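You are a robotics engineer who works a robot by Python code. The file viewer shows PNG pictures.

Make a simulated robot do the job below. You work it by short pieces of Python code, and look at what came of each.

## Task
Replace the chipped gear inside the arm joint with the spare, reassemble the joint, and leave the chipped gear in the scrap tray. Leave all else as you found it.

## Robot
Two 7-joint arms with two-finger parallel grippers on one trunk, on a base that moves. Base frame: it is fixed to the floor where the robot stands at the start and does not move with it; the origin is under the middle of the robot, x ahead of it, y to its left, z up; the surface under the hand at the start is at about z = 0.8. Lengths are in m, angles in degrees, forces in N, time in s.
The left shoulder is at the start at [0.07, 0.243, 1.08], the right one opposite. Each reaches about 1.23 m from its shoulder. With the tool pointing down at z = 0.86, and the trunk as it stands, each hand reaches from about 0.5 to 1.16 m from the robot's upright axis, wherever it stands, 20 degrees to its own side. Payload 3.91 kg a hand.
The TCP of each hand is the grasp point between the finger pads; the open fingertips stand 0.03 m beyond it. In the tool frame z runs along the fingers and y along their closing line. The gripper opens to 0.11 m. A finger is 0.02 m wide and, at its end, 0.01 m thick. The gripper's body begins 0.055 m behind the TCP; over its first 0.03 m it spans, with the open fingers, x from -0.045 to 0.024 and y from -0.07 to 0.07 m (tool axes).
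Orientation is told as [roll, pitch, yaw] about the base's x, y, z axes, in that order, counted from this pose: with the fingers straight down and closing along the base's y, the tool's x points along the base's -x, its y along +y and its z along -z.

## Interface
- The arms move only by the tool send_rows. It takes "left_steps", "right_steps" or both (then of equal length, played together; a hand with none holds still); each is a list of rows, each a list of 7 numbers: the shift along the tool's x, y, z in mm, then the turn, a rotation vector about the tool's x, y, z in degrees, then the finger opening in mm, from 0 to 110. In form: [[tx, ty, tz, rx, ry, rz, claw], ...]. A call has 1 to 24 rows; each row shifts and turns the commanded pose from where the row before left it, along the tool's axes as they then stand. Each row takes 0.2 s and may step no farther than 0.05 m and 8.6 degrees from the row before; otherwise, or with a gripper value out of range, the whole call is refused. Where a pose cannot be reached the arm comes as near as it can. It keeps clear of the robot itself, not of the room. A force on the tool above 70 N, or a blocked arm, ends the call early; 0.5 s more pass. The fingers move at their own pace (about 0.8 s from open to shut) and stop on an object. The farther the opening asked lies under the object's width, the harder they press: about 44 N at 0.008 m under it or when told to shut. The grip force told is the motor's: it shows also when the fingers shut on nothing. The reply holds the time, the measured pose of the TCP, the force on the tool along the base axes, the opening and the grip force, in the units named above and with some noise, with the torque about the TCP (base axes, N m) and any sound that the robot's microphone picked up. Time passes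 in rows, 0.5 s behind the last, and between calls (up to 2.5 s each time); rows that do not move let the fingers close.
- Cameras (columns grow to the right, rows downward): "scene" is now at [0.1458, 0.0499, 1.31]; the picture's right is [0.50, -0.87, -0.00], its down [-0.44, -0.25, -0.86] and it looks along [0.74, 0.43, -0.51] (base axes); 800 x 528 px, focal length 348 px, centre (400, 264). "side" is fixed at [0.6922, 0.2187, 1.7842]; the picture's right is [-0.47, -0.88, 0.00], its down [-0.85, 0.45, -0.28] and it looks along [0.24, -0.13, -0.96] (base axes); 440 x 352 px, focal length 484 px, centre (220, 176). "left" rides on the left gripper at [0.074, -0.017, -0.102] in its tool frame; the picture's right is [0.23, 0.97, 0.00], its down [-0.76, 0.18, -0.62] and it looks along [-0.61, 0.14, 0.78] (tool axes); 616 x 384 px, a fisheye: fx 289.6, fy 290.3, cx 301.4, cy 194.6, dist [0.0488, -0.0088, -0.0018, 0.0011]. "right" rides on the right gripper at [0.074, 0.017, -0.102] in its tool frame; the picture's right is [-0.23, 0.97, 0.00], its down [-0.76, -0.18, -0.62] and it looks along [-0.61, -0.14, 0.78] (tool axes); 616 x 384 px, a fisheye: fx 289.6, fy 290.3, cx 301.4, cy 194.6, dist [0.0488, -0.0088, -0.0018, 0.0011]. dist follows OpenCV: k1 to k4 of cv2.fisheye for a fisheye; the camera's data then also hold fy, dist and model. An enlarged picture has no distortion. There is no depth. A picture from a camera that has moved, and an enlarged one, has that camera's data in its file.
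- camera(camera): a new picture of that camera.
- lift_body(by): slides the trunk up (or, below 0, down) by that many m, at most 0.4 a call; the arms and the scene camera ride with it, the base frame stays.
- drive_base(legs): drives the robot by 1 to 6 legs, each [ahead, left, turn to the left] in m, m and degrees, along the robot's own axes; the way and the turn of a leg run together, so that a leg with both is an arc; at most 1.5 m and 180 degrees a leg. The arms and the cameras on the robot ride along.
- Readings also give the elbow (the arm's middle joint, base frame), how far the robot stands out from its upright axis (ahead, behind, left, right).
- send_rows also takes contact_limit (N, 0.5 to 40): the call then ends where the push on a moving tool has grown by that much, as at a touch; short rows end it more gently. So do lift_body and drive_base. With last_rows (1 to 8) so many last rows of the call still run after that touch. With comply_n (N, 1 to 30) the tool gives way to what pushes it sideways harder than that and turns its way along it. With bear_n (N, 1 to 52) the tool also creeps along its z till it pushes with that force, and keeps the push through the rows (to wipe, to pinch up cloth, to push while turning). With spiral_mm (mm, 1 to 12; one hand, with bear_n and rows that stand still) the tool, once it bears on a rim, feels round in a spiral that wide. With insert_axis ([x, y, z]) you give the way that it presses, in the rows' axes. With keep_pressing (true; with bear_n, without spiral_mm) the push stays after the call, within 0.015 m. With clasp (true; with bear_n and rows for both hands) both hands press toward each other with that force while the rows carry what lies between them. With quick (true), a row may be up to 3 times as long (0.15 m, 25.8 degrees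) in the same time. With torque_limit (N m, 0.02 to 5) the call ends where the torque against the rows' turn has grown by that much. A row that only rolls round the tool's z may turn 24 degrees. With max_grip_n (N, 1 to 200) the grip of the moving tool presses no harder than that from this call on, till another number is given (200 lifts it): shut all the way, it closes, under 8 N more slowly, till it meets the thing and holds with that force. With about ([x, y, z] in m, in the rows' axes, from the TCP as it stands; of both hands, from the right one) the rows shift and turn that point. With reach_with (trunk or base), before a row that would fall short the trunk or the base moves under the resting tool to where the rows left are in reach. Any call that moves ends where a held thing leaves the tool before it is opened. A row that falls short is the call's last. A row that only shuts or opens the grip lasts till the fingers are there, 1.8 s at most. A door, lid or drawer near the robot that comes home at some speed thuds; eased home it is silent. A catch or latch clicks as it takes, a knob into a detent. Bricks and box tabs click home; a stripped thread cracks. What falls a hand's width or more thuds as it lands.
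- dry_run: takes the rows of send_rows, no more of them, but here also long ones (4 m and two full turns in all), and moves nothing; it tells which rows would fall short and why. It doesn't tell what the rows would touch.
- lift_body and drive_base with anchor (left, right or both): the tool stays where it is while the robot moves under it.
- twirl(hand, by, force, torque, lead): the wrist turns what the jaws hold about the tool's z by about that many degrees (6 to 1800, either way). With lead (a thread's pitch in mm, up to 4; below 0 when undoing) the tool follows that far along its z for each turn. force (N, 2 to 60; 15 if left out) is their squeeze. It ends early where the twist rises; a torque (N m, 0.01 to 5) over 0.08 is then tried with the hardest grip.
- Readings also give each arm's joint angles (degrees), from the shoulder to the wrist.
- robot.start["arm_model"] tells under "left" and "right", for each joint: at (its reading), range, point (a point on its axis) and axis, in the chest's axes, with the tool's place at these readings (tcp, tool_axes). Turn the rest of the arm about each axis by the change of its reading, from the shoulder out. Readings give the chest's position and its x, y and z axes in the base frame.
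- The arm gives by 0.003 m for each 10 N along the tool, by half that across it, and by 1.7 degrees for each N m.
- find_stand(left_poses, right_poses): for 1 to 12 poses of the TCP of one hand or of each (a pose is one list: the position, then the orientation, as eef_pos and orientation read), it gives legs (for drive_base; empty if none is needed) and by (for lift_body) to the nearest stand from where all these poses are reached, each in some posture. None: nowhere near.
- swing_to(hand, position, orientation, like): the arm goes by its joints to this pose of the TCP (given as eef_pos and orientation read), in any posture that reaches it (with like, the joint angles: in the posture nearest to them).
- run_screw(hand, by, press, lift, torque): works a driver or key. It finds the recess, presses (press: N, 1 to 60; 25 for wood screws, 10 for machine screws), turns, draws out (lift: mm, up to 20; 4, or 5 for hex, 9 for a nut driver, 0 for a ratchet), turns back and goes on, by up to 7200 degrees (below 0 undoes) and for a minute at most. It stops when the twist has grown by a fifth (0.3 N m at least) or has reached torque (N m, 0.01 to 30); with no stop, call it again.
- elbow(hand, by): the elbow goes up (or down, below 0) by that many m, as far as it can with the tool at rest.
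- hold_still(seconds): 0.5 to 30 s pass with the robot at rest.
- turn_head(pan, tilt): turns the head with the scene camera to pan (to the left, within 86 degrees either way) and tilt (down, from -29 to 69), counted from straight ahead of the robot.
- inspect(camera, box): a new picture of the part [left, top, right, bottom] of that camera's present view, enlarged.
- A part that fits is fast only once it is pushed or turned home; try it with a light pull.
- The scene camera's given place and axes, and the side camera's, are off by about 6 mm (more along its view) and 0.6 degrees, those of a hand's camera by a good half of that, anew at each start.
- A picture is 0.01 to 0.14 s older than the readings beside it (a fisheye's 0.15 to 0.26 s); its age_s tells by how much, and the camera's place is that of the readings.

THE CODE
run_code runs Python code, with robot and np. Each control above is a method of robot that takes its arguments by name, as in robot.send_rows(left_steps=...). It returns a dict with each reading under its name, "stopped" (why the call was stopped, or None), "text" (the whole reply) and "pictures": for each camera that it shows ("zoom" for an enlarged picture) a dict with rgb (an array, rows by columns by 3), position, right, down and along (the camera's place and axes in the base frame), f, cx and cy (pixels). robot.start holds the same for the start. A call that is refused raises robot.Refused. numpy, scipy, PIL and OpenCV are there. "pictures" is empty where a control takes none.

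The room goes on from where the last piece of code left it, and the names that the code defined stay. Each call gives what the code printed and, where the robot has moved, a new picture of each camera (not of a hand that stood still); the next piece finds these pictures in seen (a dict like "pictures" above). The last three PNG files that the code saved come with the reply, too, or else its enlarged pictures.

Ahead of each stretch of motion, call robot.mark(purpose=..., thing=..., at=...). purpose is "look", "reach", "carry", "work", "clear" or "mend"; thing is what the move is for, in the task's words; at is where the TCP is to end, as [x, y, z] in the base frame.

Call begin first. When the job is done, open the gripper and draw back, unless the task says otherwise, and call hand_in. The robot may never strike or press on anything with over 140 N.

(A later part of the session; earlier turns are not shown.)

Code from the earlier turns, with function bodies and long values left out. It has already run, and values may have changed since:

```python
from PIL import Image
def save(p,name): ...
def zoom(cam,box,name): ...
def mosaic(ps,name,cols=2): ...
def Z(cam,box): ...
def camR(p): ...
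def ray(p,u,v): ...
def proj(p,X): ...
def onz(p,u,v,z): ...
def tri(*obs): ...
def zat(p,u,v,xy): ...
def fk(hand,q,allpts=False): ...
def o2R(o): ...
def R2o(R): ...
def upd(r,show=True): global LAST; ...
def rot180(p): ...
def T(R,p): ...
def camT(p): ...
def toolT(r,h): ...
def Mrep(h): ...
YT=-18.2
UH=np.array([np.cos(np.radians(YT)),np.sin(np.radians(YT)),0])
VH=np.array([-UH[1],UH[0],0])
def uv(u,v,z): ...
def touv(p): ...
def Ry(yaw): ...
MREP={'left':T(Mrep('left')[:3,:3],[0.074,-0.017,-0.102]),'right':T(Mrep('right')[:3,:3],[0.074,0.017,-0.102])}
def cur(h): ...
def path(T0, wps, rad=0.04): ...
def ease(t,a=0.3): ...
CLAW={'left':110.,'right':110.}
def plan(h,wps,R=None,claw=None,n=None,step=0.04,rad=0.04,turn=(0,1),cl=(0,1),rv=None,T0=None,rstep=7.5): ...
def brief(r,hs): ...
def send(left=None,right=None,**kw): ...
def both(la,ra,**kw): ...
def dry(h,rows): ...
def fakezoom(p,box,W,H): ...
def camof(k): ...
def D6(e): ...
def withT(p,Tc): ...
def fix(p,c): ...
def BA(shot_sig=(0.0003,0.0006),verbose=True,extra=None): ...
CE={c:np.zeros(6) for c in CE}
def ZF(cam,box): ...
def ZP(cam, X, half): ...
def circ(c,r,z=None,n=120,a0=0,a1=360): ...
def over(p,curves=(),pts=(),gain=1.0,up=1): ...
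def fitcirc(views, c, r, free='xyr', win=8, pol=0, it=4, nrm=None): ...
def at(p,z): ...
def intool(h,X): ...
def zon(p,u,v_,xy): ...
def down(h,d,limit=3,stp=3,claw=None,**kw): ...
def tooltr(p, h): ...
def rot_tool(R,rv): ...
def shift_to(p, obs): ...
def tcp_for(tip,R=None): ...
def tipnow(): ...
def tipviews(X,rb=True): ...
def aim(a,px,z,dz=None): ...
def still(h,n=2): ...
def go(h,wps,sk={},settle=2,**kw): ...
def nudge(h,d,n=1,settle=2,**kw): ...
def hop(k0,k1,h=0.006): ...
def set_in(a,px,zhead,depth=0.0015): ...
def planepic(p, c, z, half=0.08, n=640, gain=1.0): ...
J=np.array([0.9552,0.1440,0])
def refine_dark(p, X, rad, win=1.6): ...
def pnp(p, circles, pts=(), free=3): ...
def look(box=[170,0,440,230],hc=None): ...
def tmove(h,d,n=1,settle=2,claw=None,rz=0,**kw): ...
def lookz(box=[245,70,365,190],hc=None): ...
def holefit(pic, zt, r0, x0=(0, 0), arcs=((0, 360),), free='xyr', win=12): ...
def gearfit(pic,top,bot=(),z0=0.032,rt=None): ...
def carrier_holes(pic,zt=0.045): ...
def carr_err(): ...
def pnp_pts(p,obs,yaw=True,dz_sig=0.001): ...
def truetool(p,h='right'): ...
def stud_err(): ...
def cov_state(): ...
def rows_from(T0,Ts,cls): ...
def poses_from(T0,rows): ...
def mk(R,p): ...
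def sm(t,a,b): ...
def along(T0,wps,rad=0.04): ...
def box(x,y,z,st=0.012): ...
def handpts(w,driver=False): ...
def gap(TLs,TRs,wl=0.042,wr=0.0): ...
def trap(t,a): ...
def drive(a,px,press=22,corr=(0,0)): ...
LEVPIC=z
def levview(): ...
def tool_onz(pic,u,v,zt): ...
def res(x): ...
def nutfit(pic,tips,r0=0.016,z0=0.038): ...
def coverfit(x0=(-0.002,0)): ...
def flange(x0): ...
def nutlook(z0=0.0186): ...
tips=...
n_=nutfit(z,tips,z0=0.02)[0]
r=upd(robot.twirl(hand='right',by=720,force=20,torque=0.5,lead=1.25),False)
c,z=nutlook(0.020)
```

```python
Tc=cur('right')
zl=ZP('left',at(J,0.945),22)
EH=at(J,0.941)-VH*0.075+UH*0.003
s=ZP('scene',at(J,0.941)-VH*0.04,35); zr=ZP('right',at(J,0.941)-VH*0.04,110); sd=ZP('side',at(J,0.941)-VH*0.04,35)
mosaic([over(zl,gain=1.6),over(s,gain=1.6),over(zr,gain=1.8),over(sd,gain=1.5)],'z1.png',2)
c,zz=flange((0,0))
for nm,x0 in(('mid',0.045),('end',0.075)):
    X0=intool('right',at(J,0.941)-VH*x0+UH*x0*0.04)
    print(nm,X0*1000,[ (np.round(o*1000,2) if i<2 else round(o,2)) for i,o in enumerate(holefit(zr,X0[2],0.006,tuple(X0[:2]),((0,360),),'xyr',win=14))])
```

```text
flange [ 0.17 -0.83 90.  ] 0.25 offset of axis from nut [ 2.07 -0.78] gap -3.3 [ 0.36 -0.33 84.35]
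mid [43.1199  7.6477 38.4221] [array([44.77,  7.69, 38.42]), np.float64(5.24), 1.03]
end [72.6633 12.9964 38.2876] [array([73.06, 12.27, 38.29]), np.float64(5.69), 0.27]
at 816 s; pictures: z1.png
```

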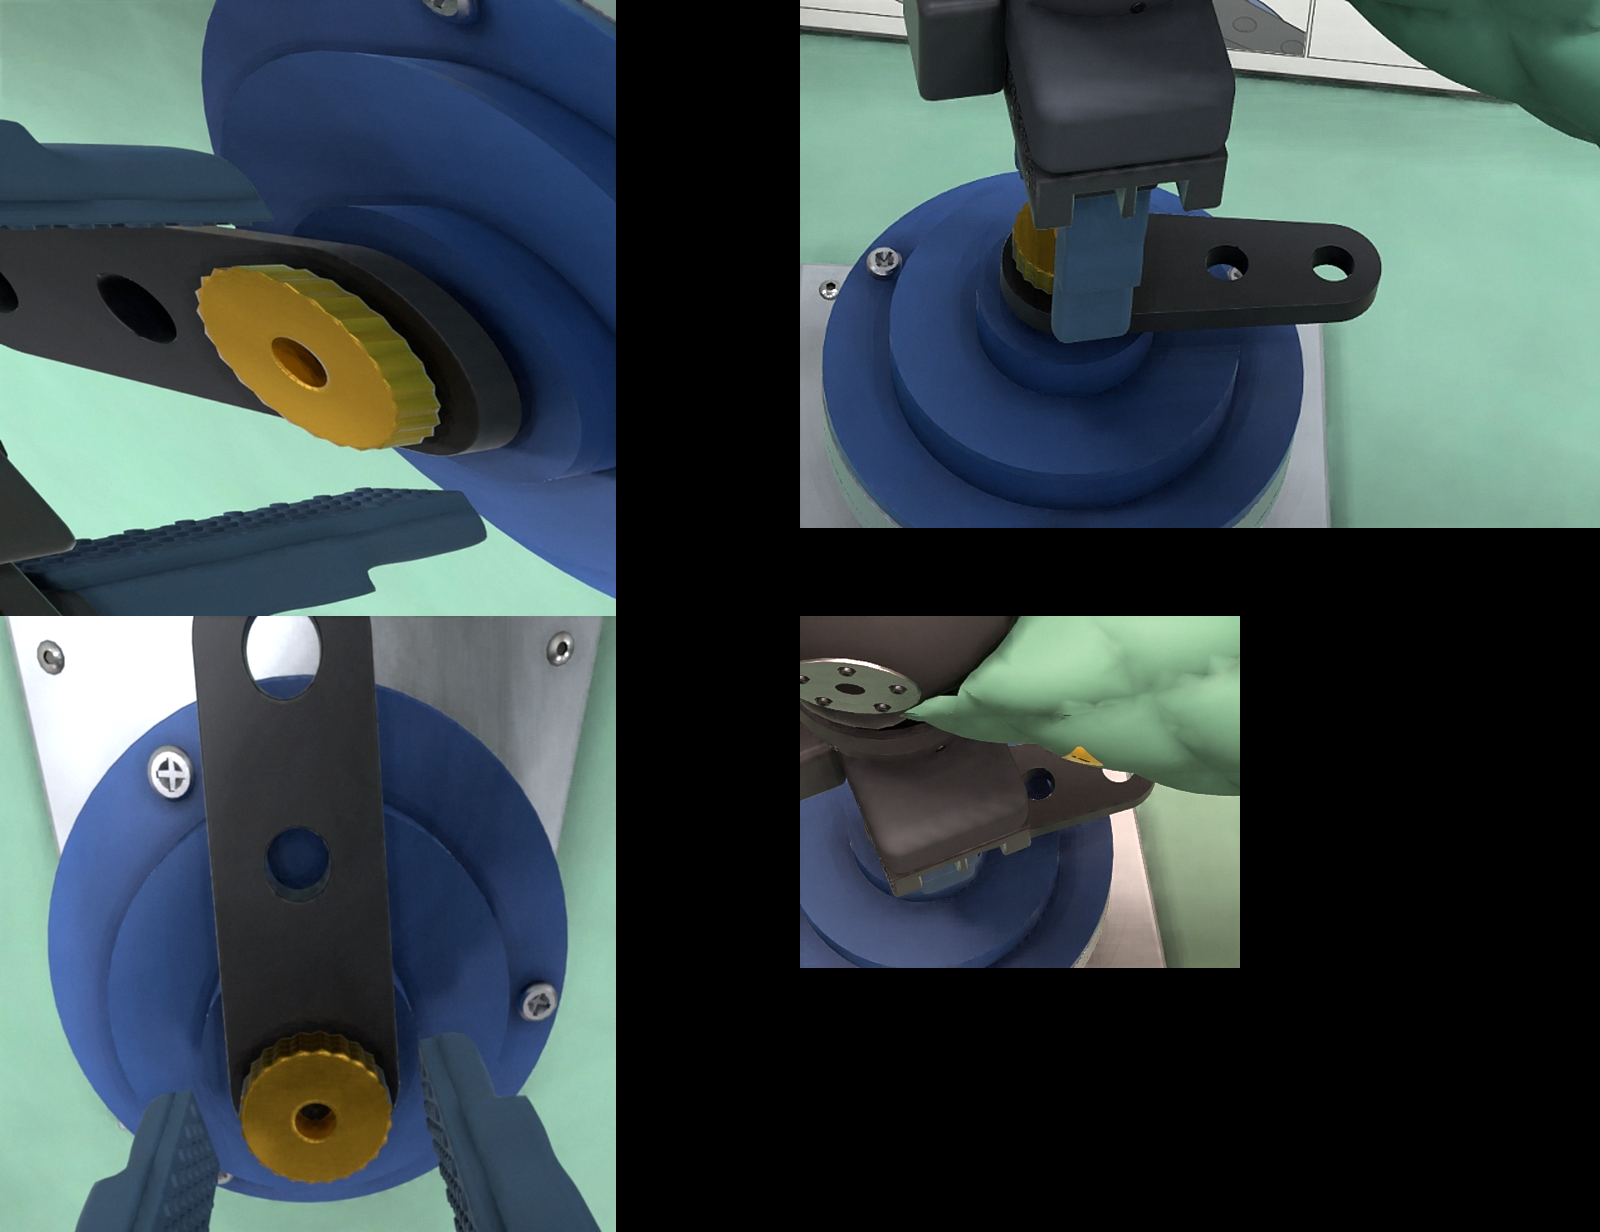

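```python
Tc=cur('right')
# put each picture on the cover's step circle, then fit the lever's end hole in both
def align(p,arcs,zc=0.9097,r0=0.0516):
    c1,r1,e1=fitcirc([(p,*a) for a in arcs],at(J,zc),r0,'xy',win=9); d=at(J,zc)-c1; 
    return withT(p,T(camR(p),p['position']+d)),d,e1
sA,d1,e1=align(s,[(100,250)]); print(d1*1000,e1)
# right picture: true tool pose from the flange fit
Tt=Tc.copy(); Tt[:3,3]=at(J,0.8893)-Tc[:3,:3]@c
rA=withT(zr,Tt@MREP['right']@D6(CE['right'])@np.linalg.inv(camT(fix(robot.camera(camera='right')['pictures']['right'],'right')))@camT(zr)) if False else withT(zr,T(camR(zr),zr['position']+Tt[:3,3]-Tc[:3,3]))
for nm,x0 in(('mid',0.045),('end',0.075)):
    X0=at(J,0.939)-VH*x0+UH*x0*0.06
    cc,rr,e=fitcirc([(sA,0,360),(rA,0,360)] if nm=='mid' else [(sA,0,360),(rA,-20,170)],X0,0.0058,'xyzr',win=12); print(nm,(touv(cc-at(J,0))*1000).round(2),round(rr*1000,2),round(e,2))
print(tri((sA,1333-800,263),(rA,283,648-616)))
print(tri((sA,1227-800,262),(rA,298,866-616)))
print('bench',holefit(LEVPIC,0.0238,0.006,(-0.0437,0),((200,340),(20,160)),'xyr',win=10))
```

```text
[0.1034 1.2382 0.    ] 0.24457857520475434
mid [  1.83 -44.45 940.92] 6.08 0.5
end [  3.52 -74.62 940.67] 6.05 0.27
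(array([0.9352, 0.0719, 0.9408]), [0.0, 0.0])
(array([0.9429, 0.1011, 0.9413]), [0.1, 0.1])
bench (array([-0.0441,  0.0005,  0.0238]), np.float64(0.006219833268452456), 0.9873857821738139)
at 816 s; pictures: none, as the robot has not moved
```

```python
CLAW['right']=46
rows=[[-0.4,0.3,1.0,0,0,-7,46]]+[[0,0,0.5,0,0,-8,46]]*6+[[0,0,0,0,0,-5,46]]+still('right',2)
r=send(right=rows)
c,z0_=nutlook(0.0195)
```

```text
t 818.1 stopped: None
  > right joints allow a turn about the tool's z of: [80.0, -280.0]
  right cam-pose [0.9551 0.1442 0.9751] [  0.05  -0.37 144.3 ] read [0.9561, 0.1443, 0.9753] [0.0, -0.3, 144.2] F [0.1, 1.0, 0.1] [0.07, 0.24, 0.05] M [-0.01, 0.01, 0.0] w 0.0458 g 0.1 q [60.2, 31.3, -80.3, 120.4, -115.3, 96.8, 102.4]
nut hole [ 1.    0.48 17.55] 0.56
  at given z [ 0.3   0.23 19.5 ] 4.71 0.5
at 818 s; pictures: scene, right, side, 1338_zoom.png
```

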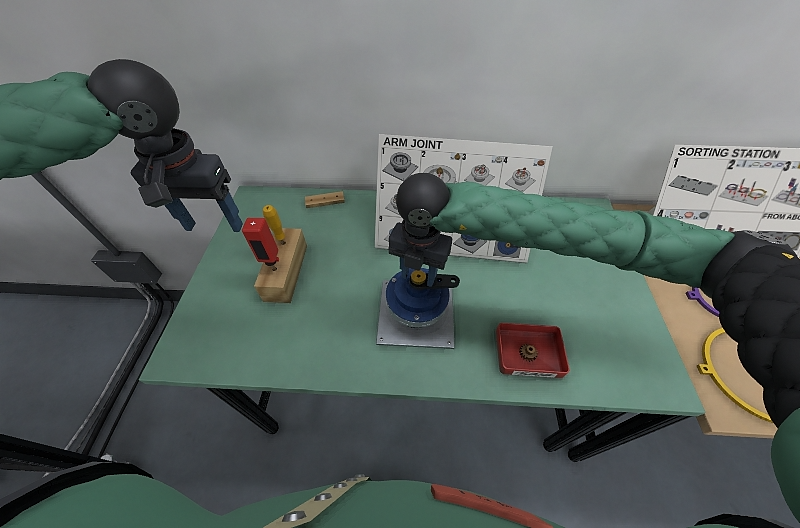

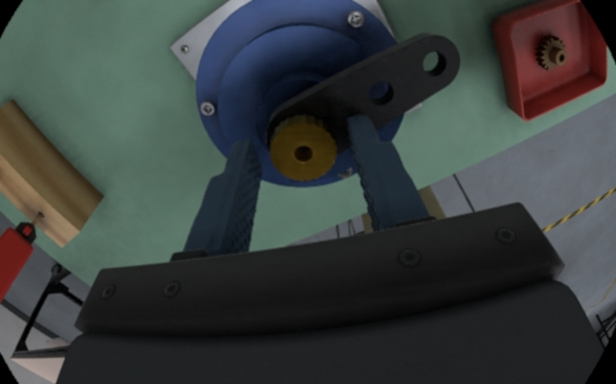

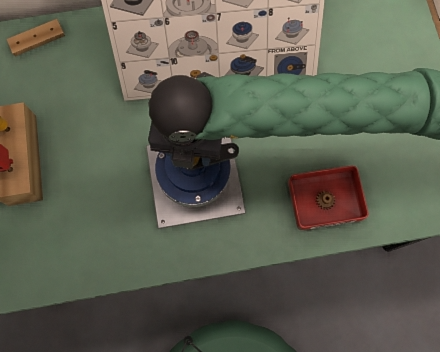

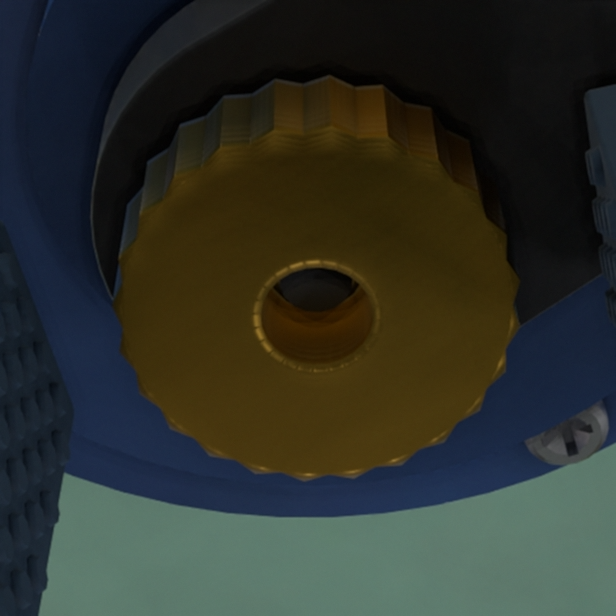

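```python
r=send(right=[[0,0,0,0,0,0,0]]*2,max_grip_n=200)
za=ZP('right',(cur('right')@np.r_[0,0,0.019,1])[:3],50); sa=ZP('scene',at(J,0.941)-VH*0.03,30)
r=send(right=[[0,0,0.01,0,0,2.5,0]]*18,torque_limit=0.6)
zb=ZP('right',(cur('right')@np.r_[0,0,0.019,1])[:3],50); sb=ZP('scene',at(J,0.941)-VH*0.03,30)
mosaic([over(x,gain=1.6) for x in(za,sa,zb,sb)],'z1.png',2)
```

```text
t 819.1 stopped: None
  > right joints allow a turn about the tool's z of: [80.0, -280.0]
  right cam-pose [0.9553 0.144  0.9747] [  0.11  -0.45 144.32] read [0.9563, 0.144, 0.9749] [0.1, -0.4, 144.2] F [-1.2, 0.4, 0.9] [-0.37, -0.07, 0.2] M [0.03, -0.06, 0.01] w 0.0296 g 44.1 q [60.2, 31.3, -80.3, 120.4, -115.2, 96.8, 102.4]
t 820.3 stopped: stopped in row 4 (right hand): the torque grew by the amount asked; the commanded pose is now the measured one
  > right joints allow a turn about the tool's z of: [70.0, -280.0]
  > stopped in row 4 (right hand): the torque grew by the amount asked; the commanded pose is now the measured one
  right cam-pose [0.955  0.1436 0.9752] [  0.19  -0.49 140.19] read [0.9553, 0.1442, 0.975] [0.1, -0.4, 140.2] F [0.2, 0.2, 0.9]  M [0.02, -0.04, 0.0] w 0.0301 g 44.3 q [59.6, 31.3, -79.7, 120.3, -115.4, 97.2, 106.1]
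at 820 s; pictures: scene, right, side, z1.png
```

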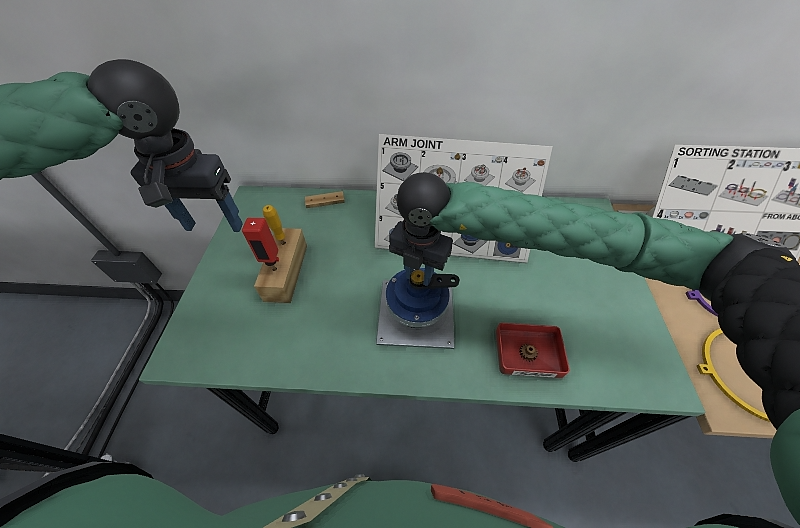

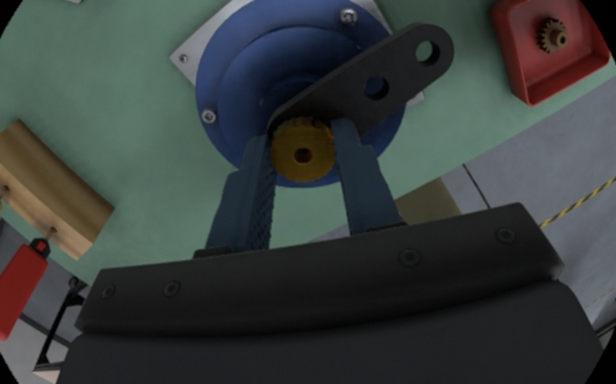

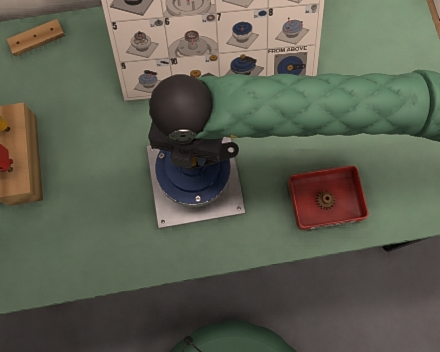

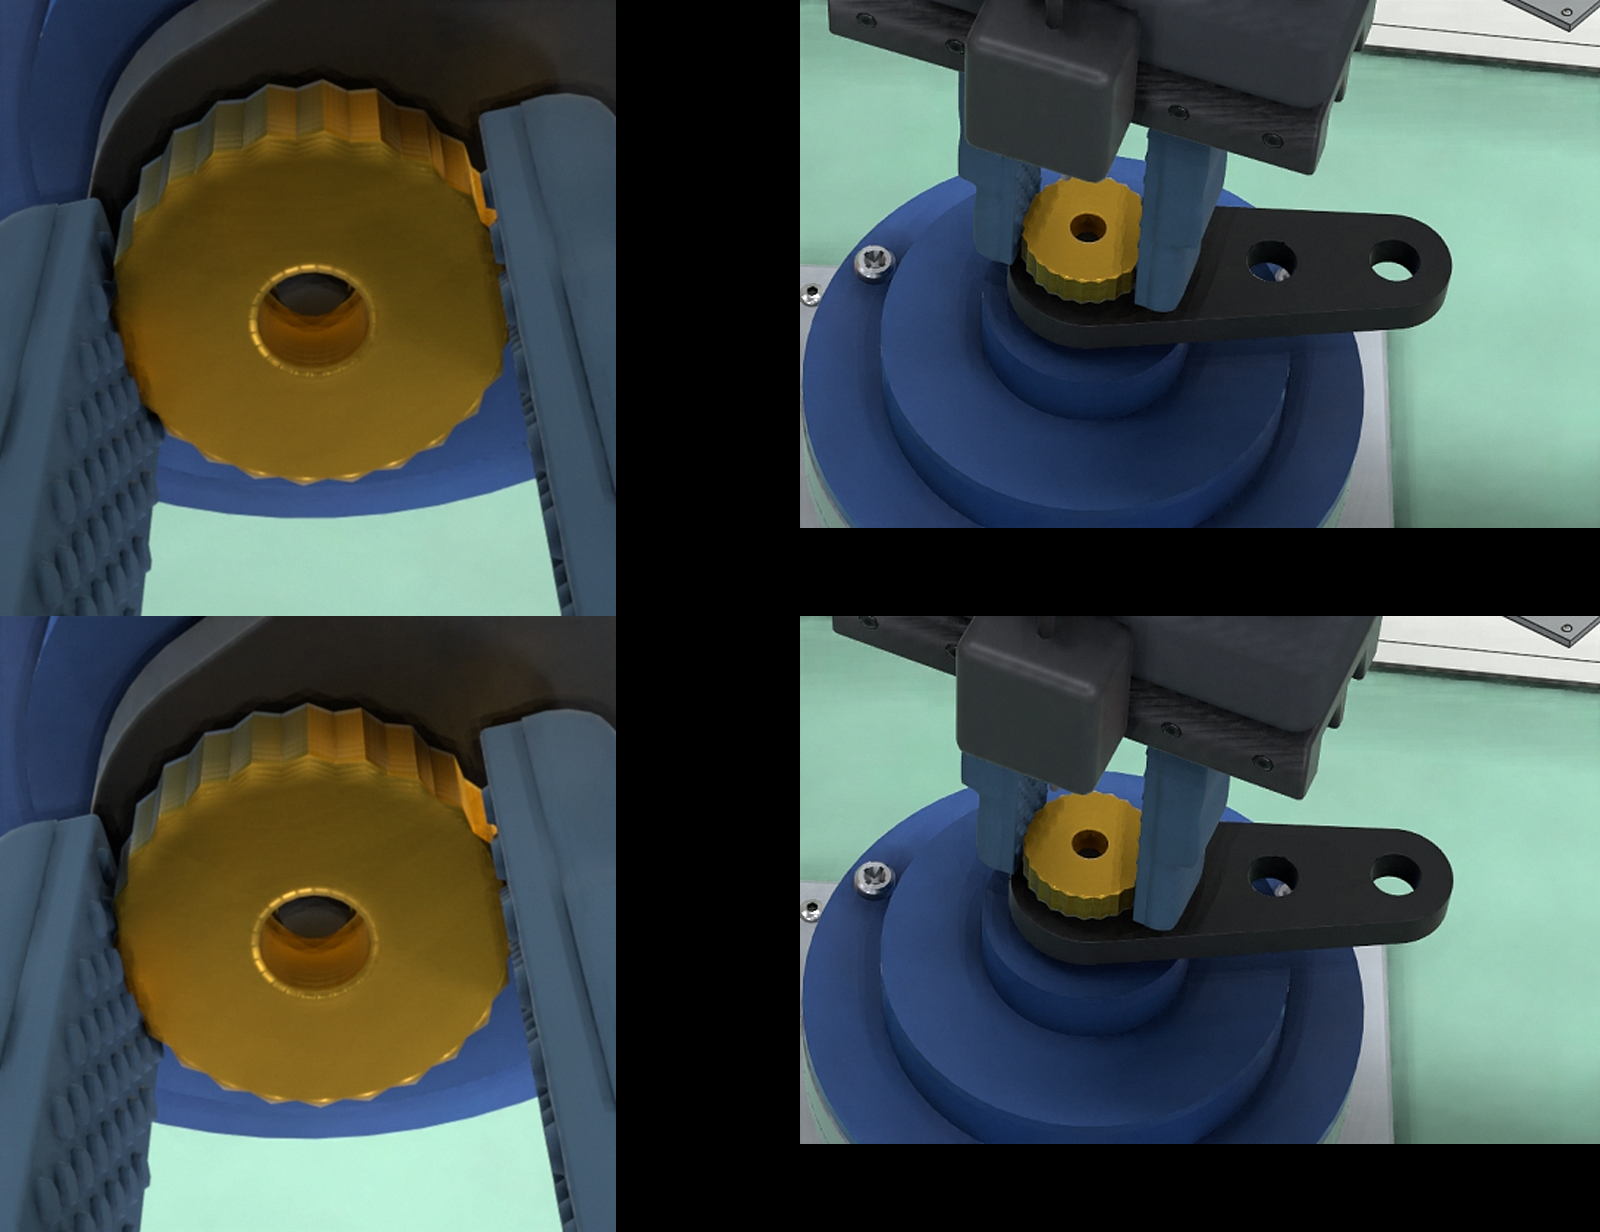

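```python
TR0=cur('right'); end=uv(0.80,0.16,1.12)
robot.mark(purpose='clear',thing='knurled nut',at=[float(x) for x in end])
CLAW['right']=60
rows=[[0,0,0,0,0,0,60]]+plan('right',[at(TR0[:3,3],1.07),end],R=Ry(YT-150),rad=0.05,step=0.04,turn=(0.3,1))
print(robot.dry_run(right_steps=rows)['text'])
r=send(right=rows); print(r['right_elbow'])
a=ZP('scene',at(J,0.90)-VH*0.01,52); b=ZP('side',at(J,0.90),62); TRAY=uv(0.772,0.178,0.81)
c=ZP('scene',TRAY,45); d=ZP('right',TRAY,45)
mosaic([over(x,gain=1.3) for x in(a,b,c,d)],'z1.png',2)
s=fix(robot.camera(camera='scene')['pictures']['scene'],'scene')
e=ZF('scene',[370,128,560,268]); mosaic([e],'z2.png',1)
```

```text
every row is in reach
t 824.2 stopped: None
  > right joints allow a turn about the tool's z of: [130.0, -210.0]
  right cam-pose [ 0.8071 -0.0985  1.1209] [   0.11    0.13 -168.34] read [0.8084, -0.098, 1.1207] [0.0, 0.1, -168.2] F [-0.6, -0.6, 0.6]  M [0.01, 0.04, 0.01] w 0.0597 g 0.0 q [69.7, 67.8, -74.1, 139.1, -97.7, 93.4, 39.7]
[0.4584, -0.4636, 1.2883]
at 824 s; pictures: scene, right, side, z1.png, z2.png
```

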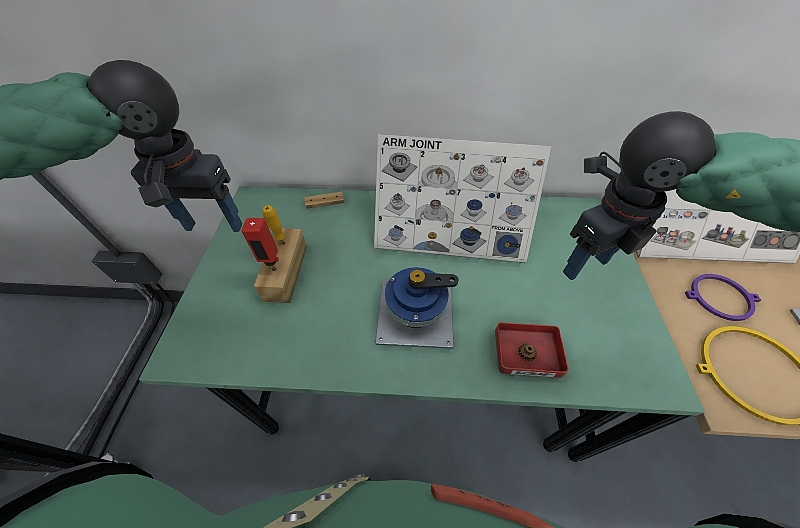

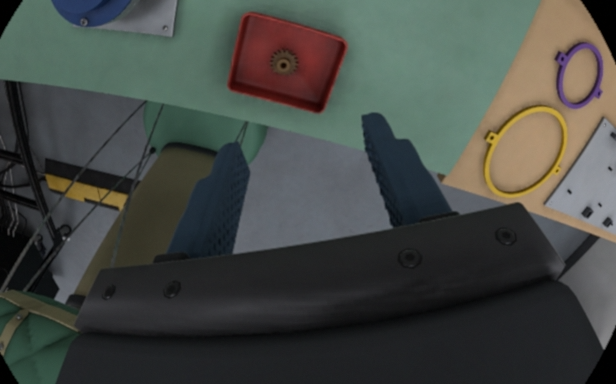

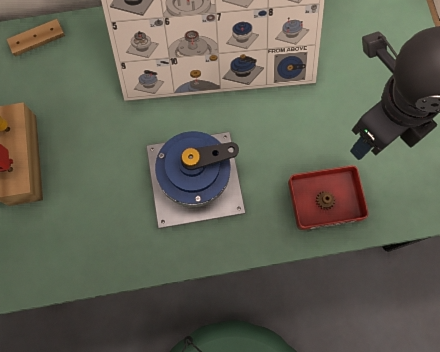

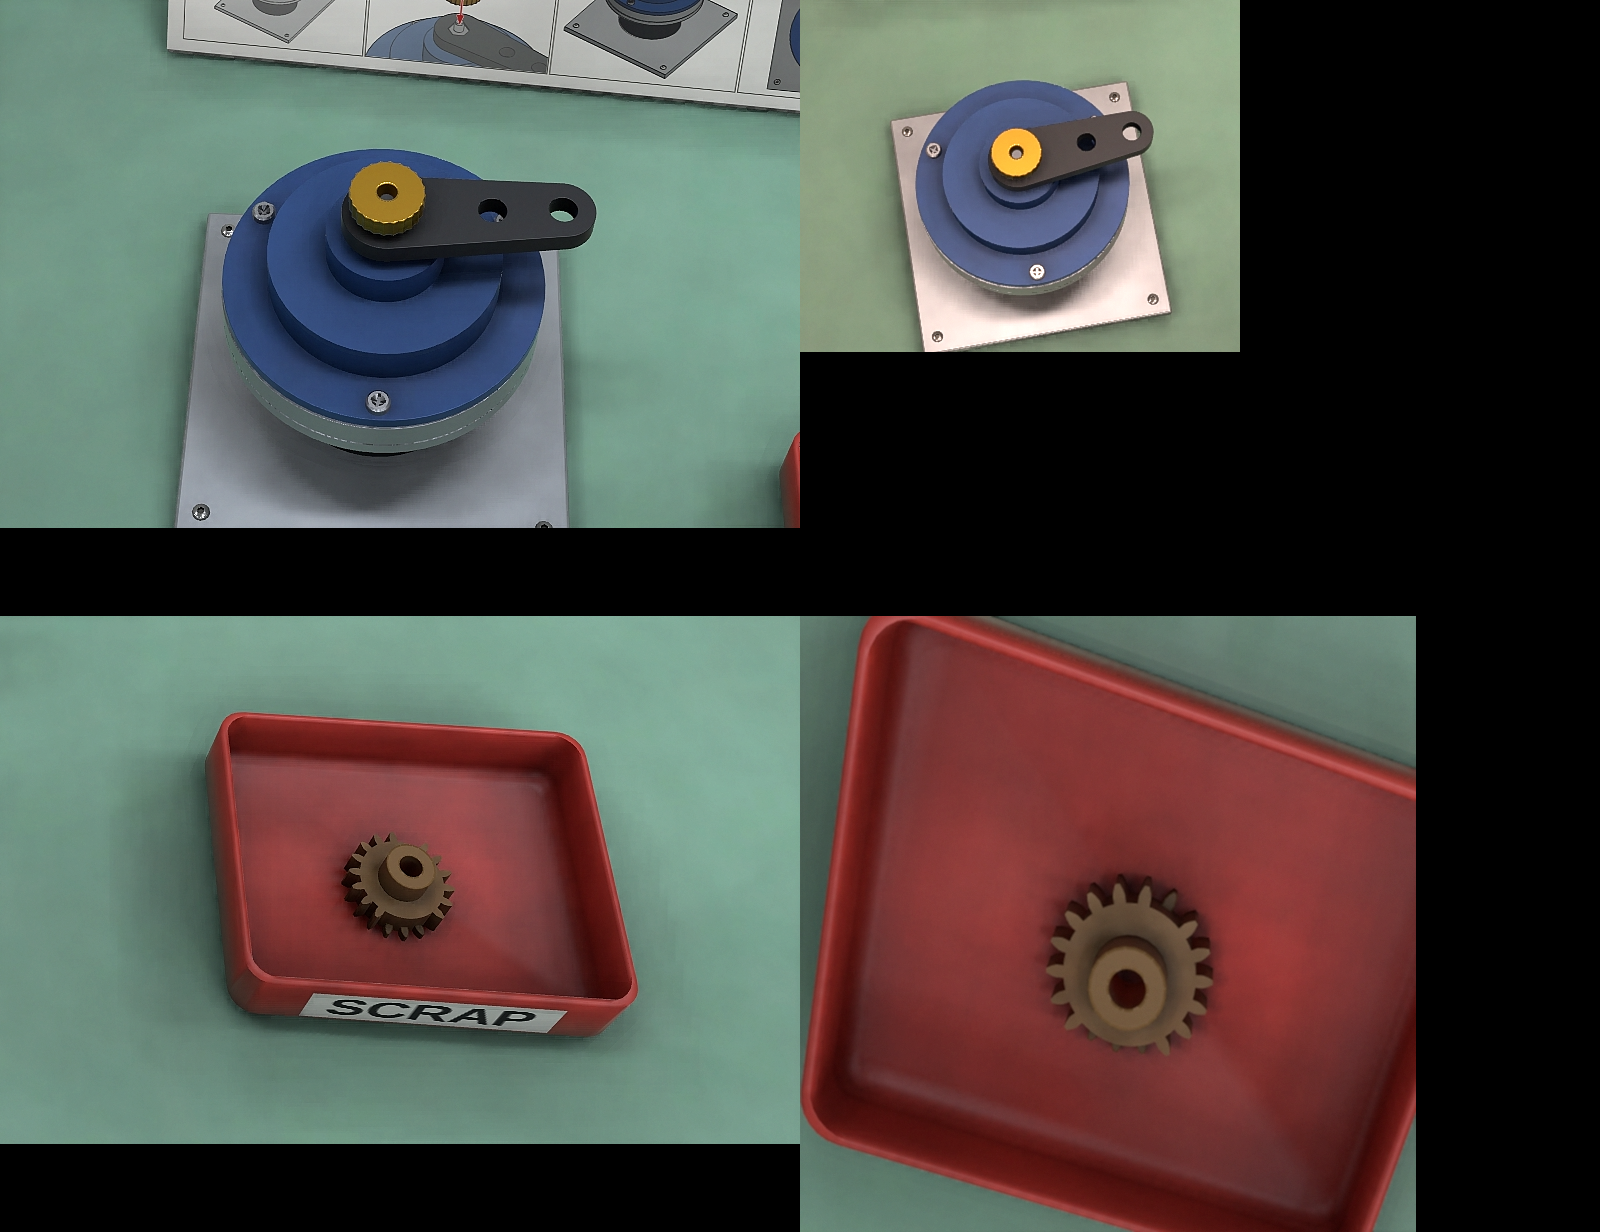

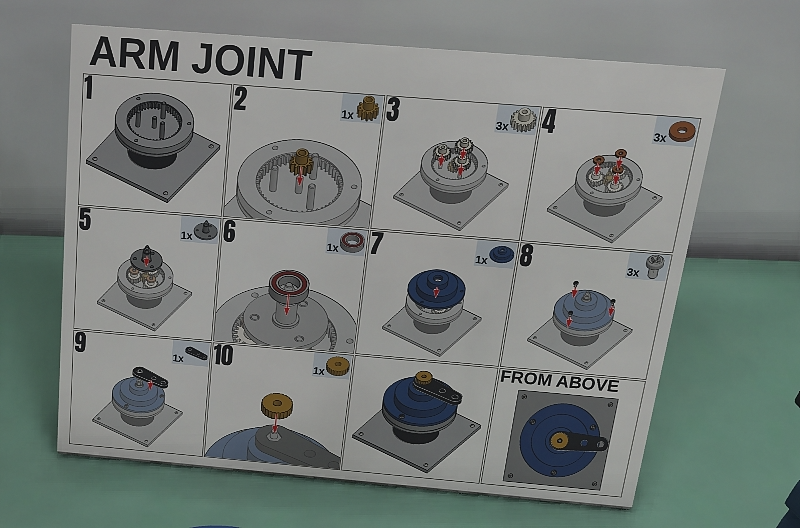

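```python
s0=robot.start['pictures']['side']['rgb']; s1=robot.camera(camera='side')['pictures']['side']['rgb']
up=lambda im: np.array(Image.fromarray(im).resize((770,616),Image.LANCZOS))
mosaic([up(s0),up(s1)],'z1.png',2)
```

```text
at 824 s; pictures: z1.png
```

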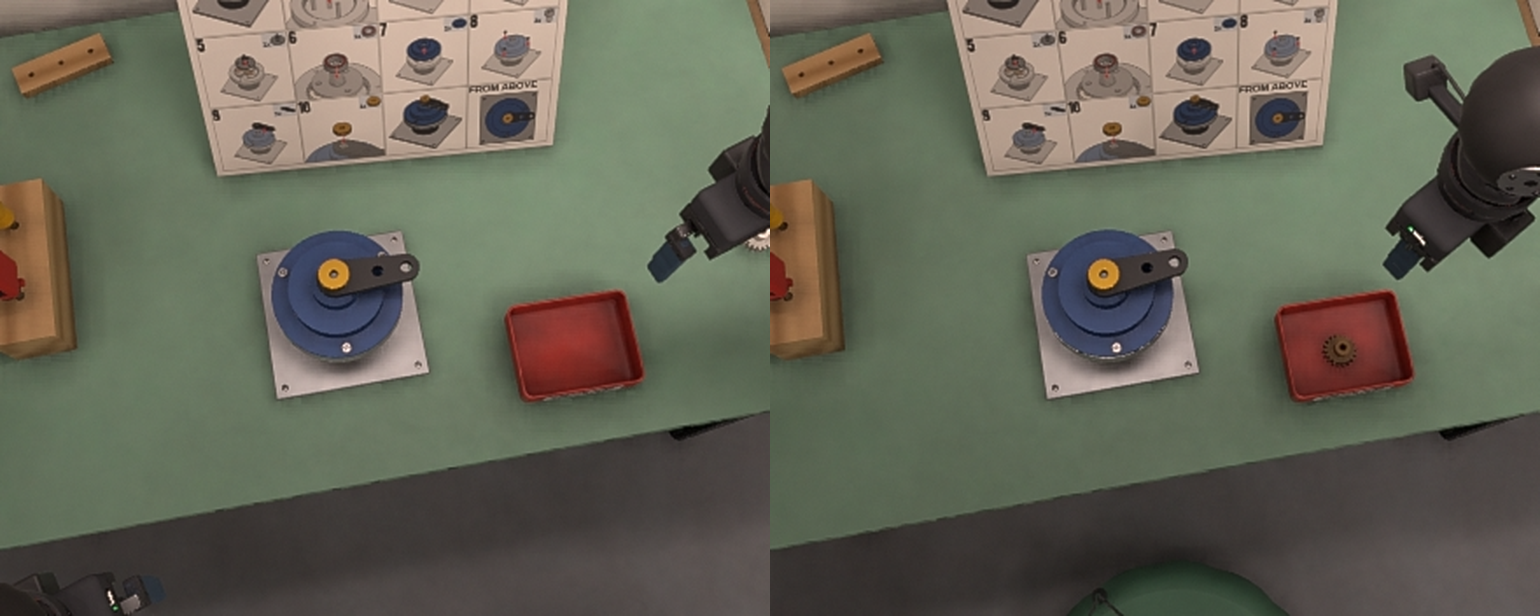

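Request:
hand_in()

```text
Handed in.
```

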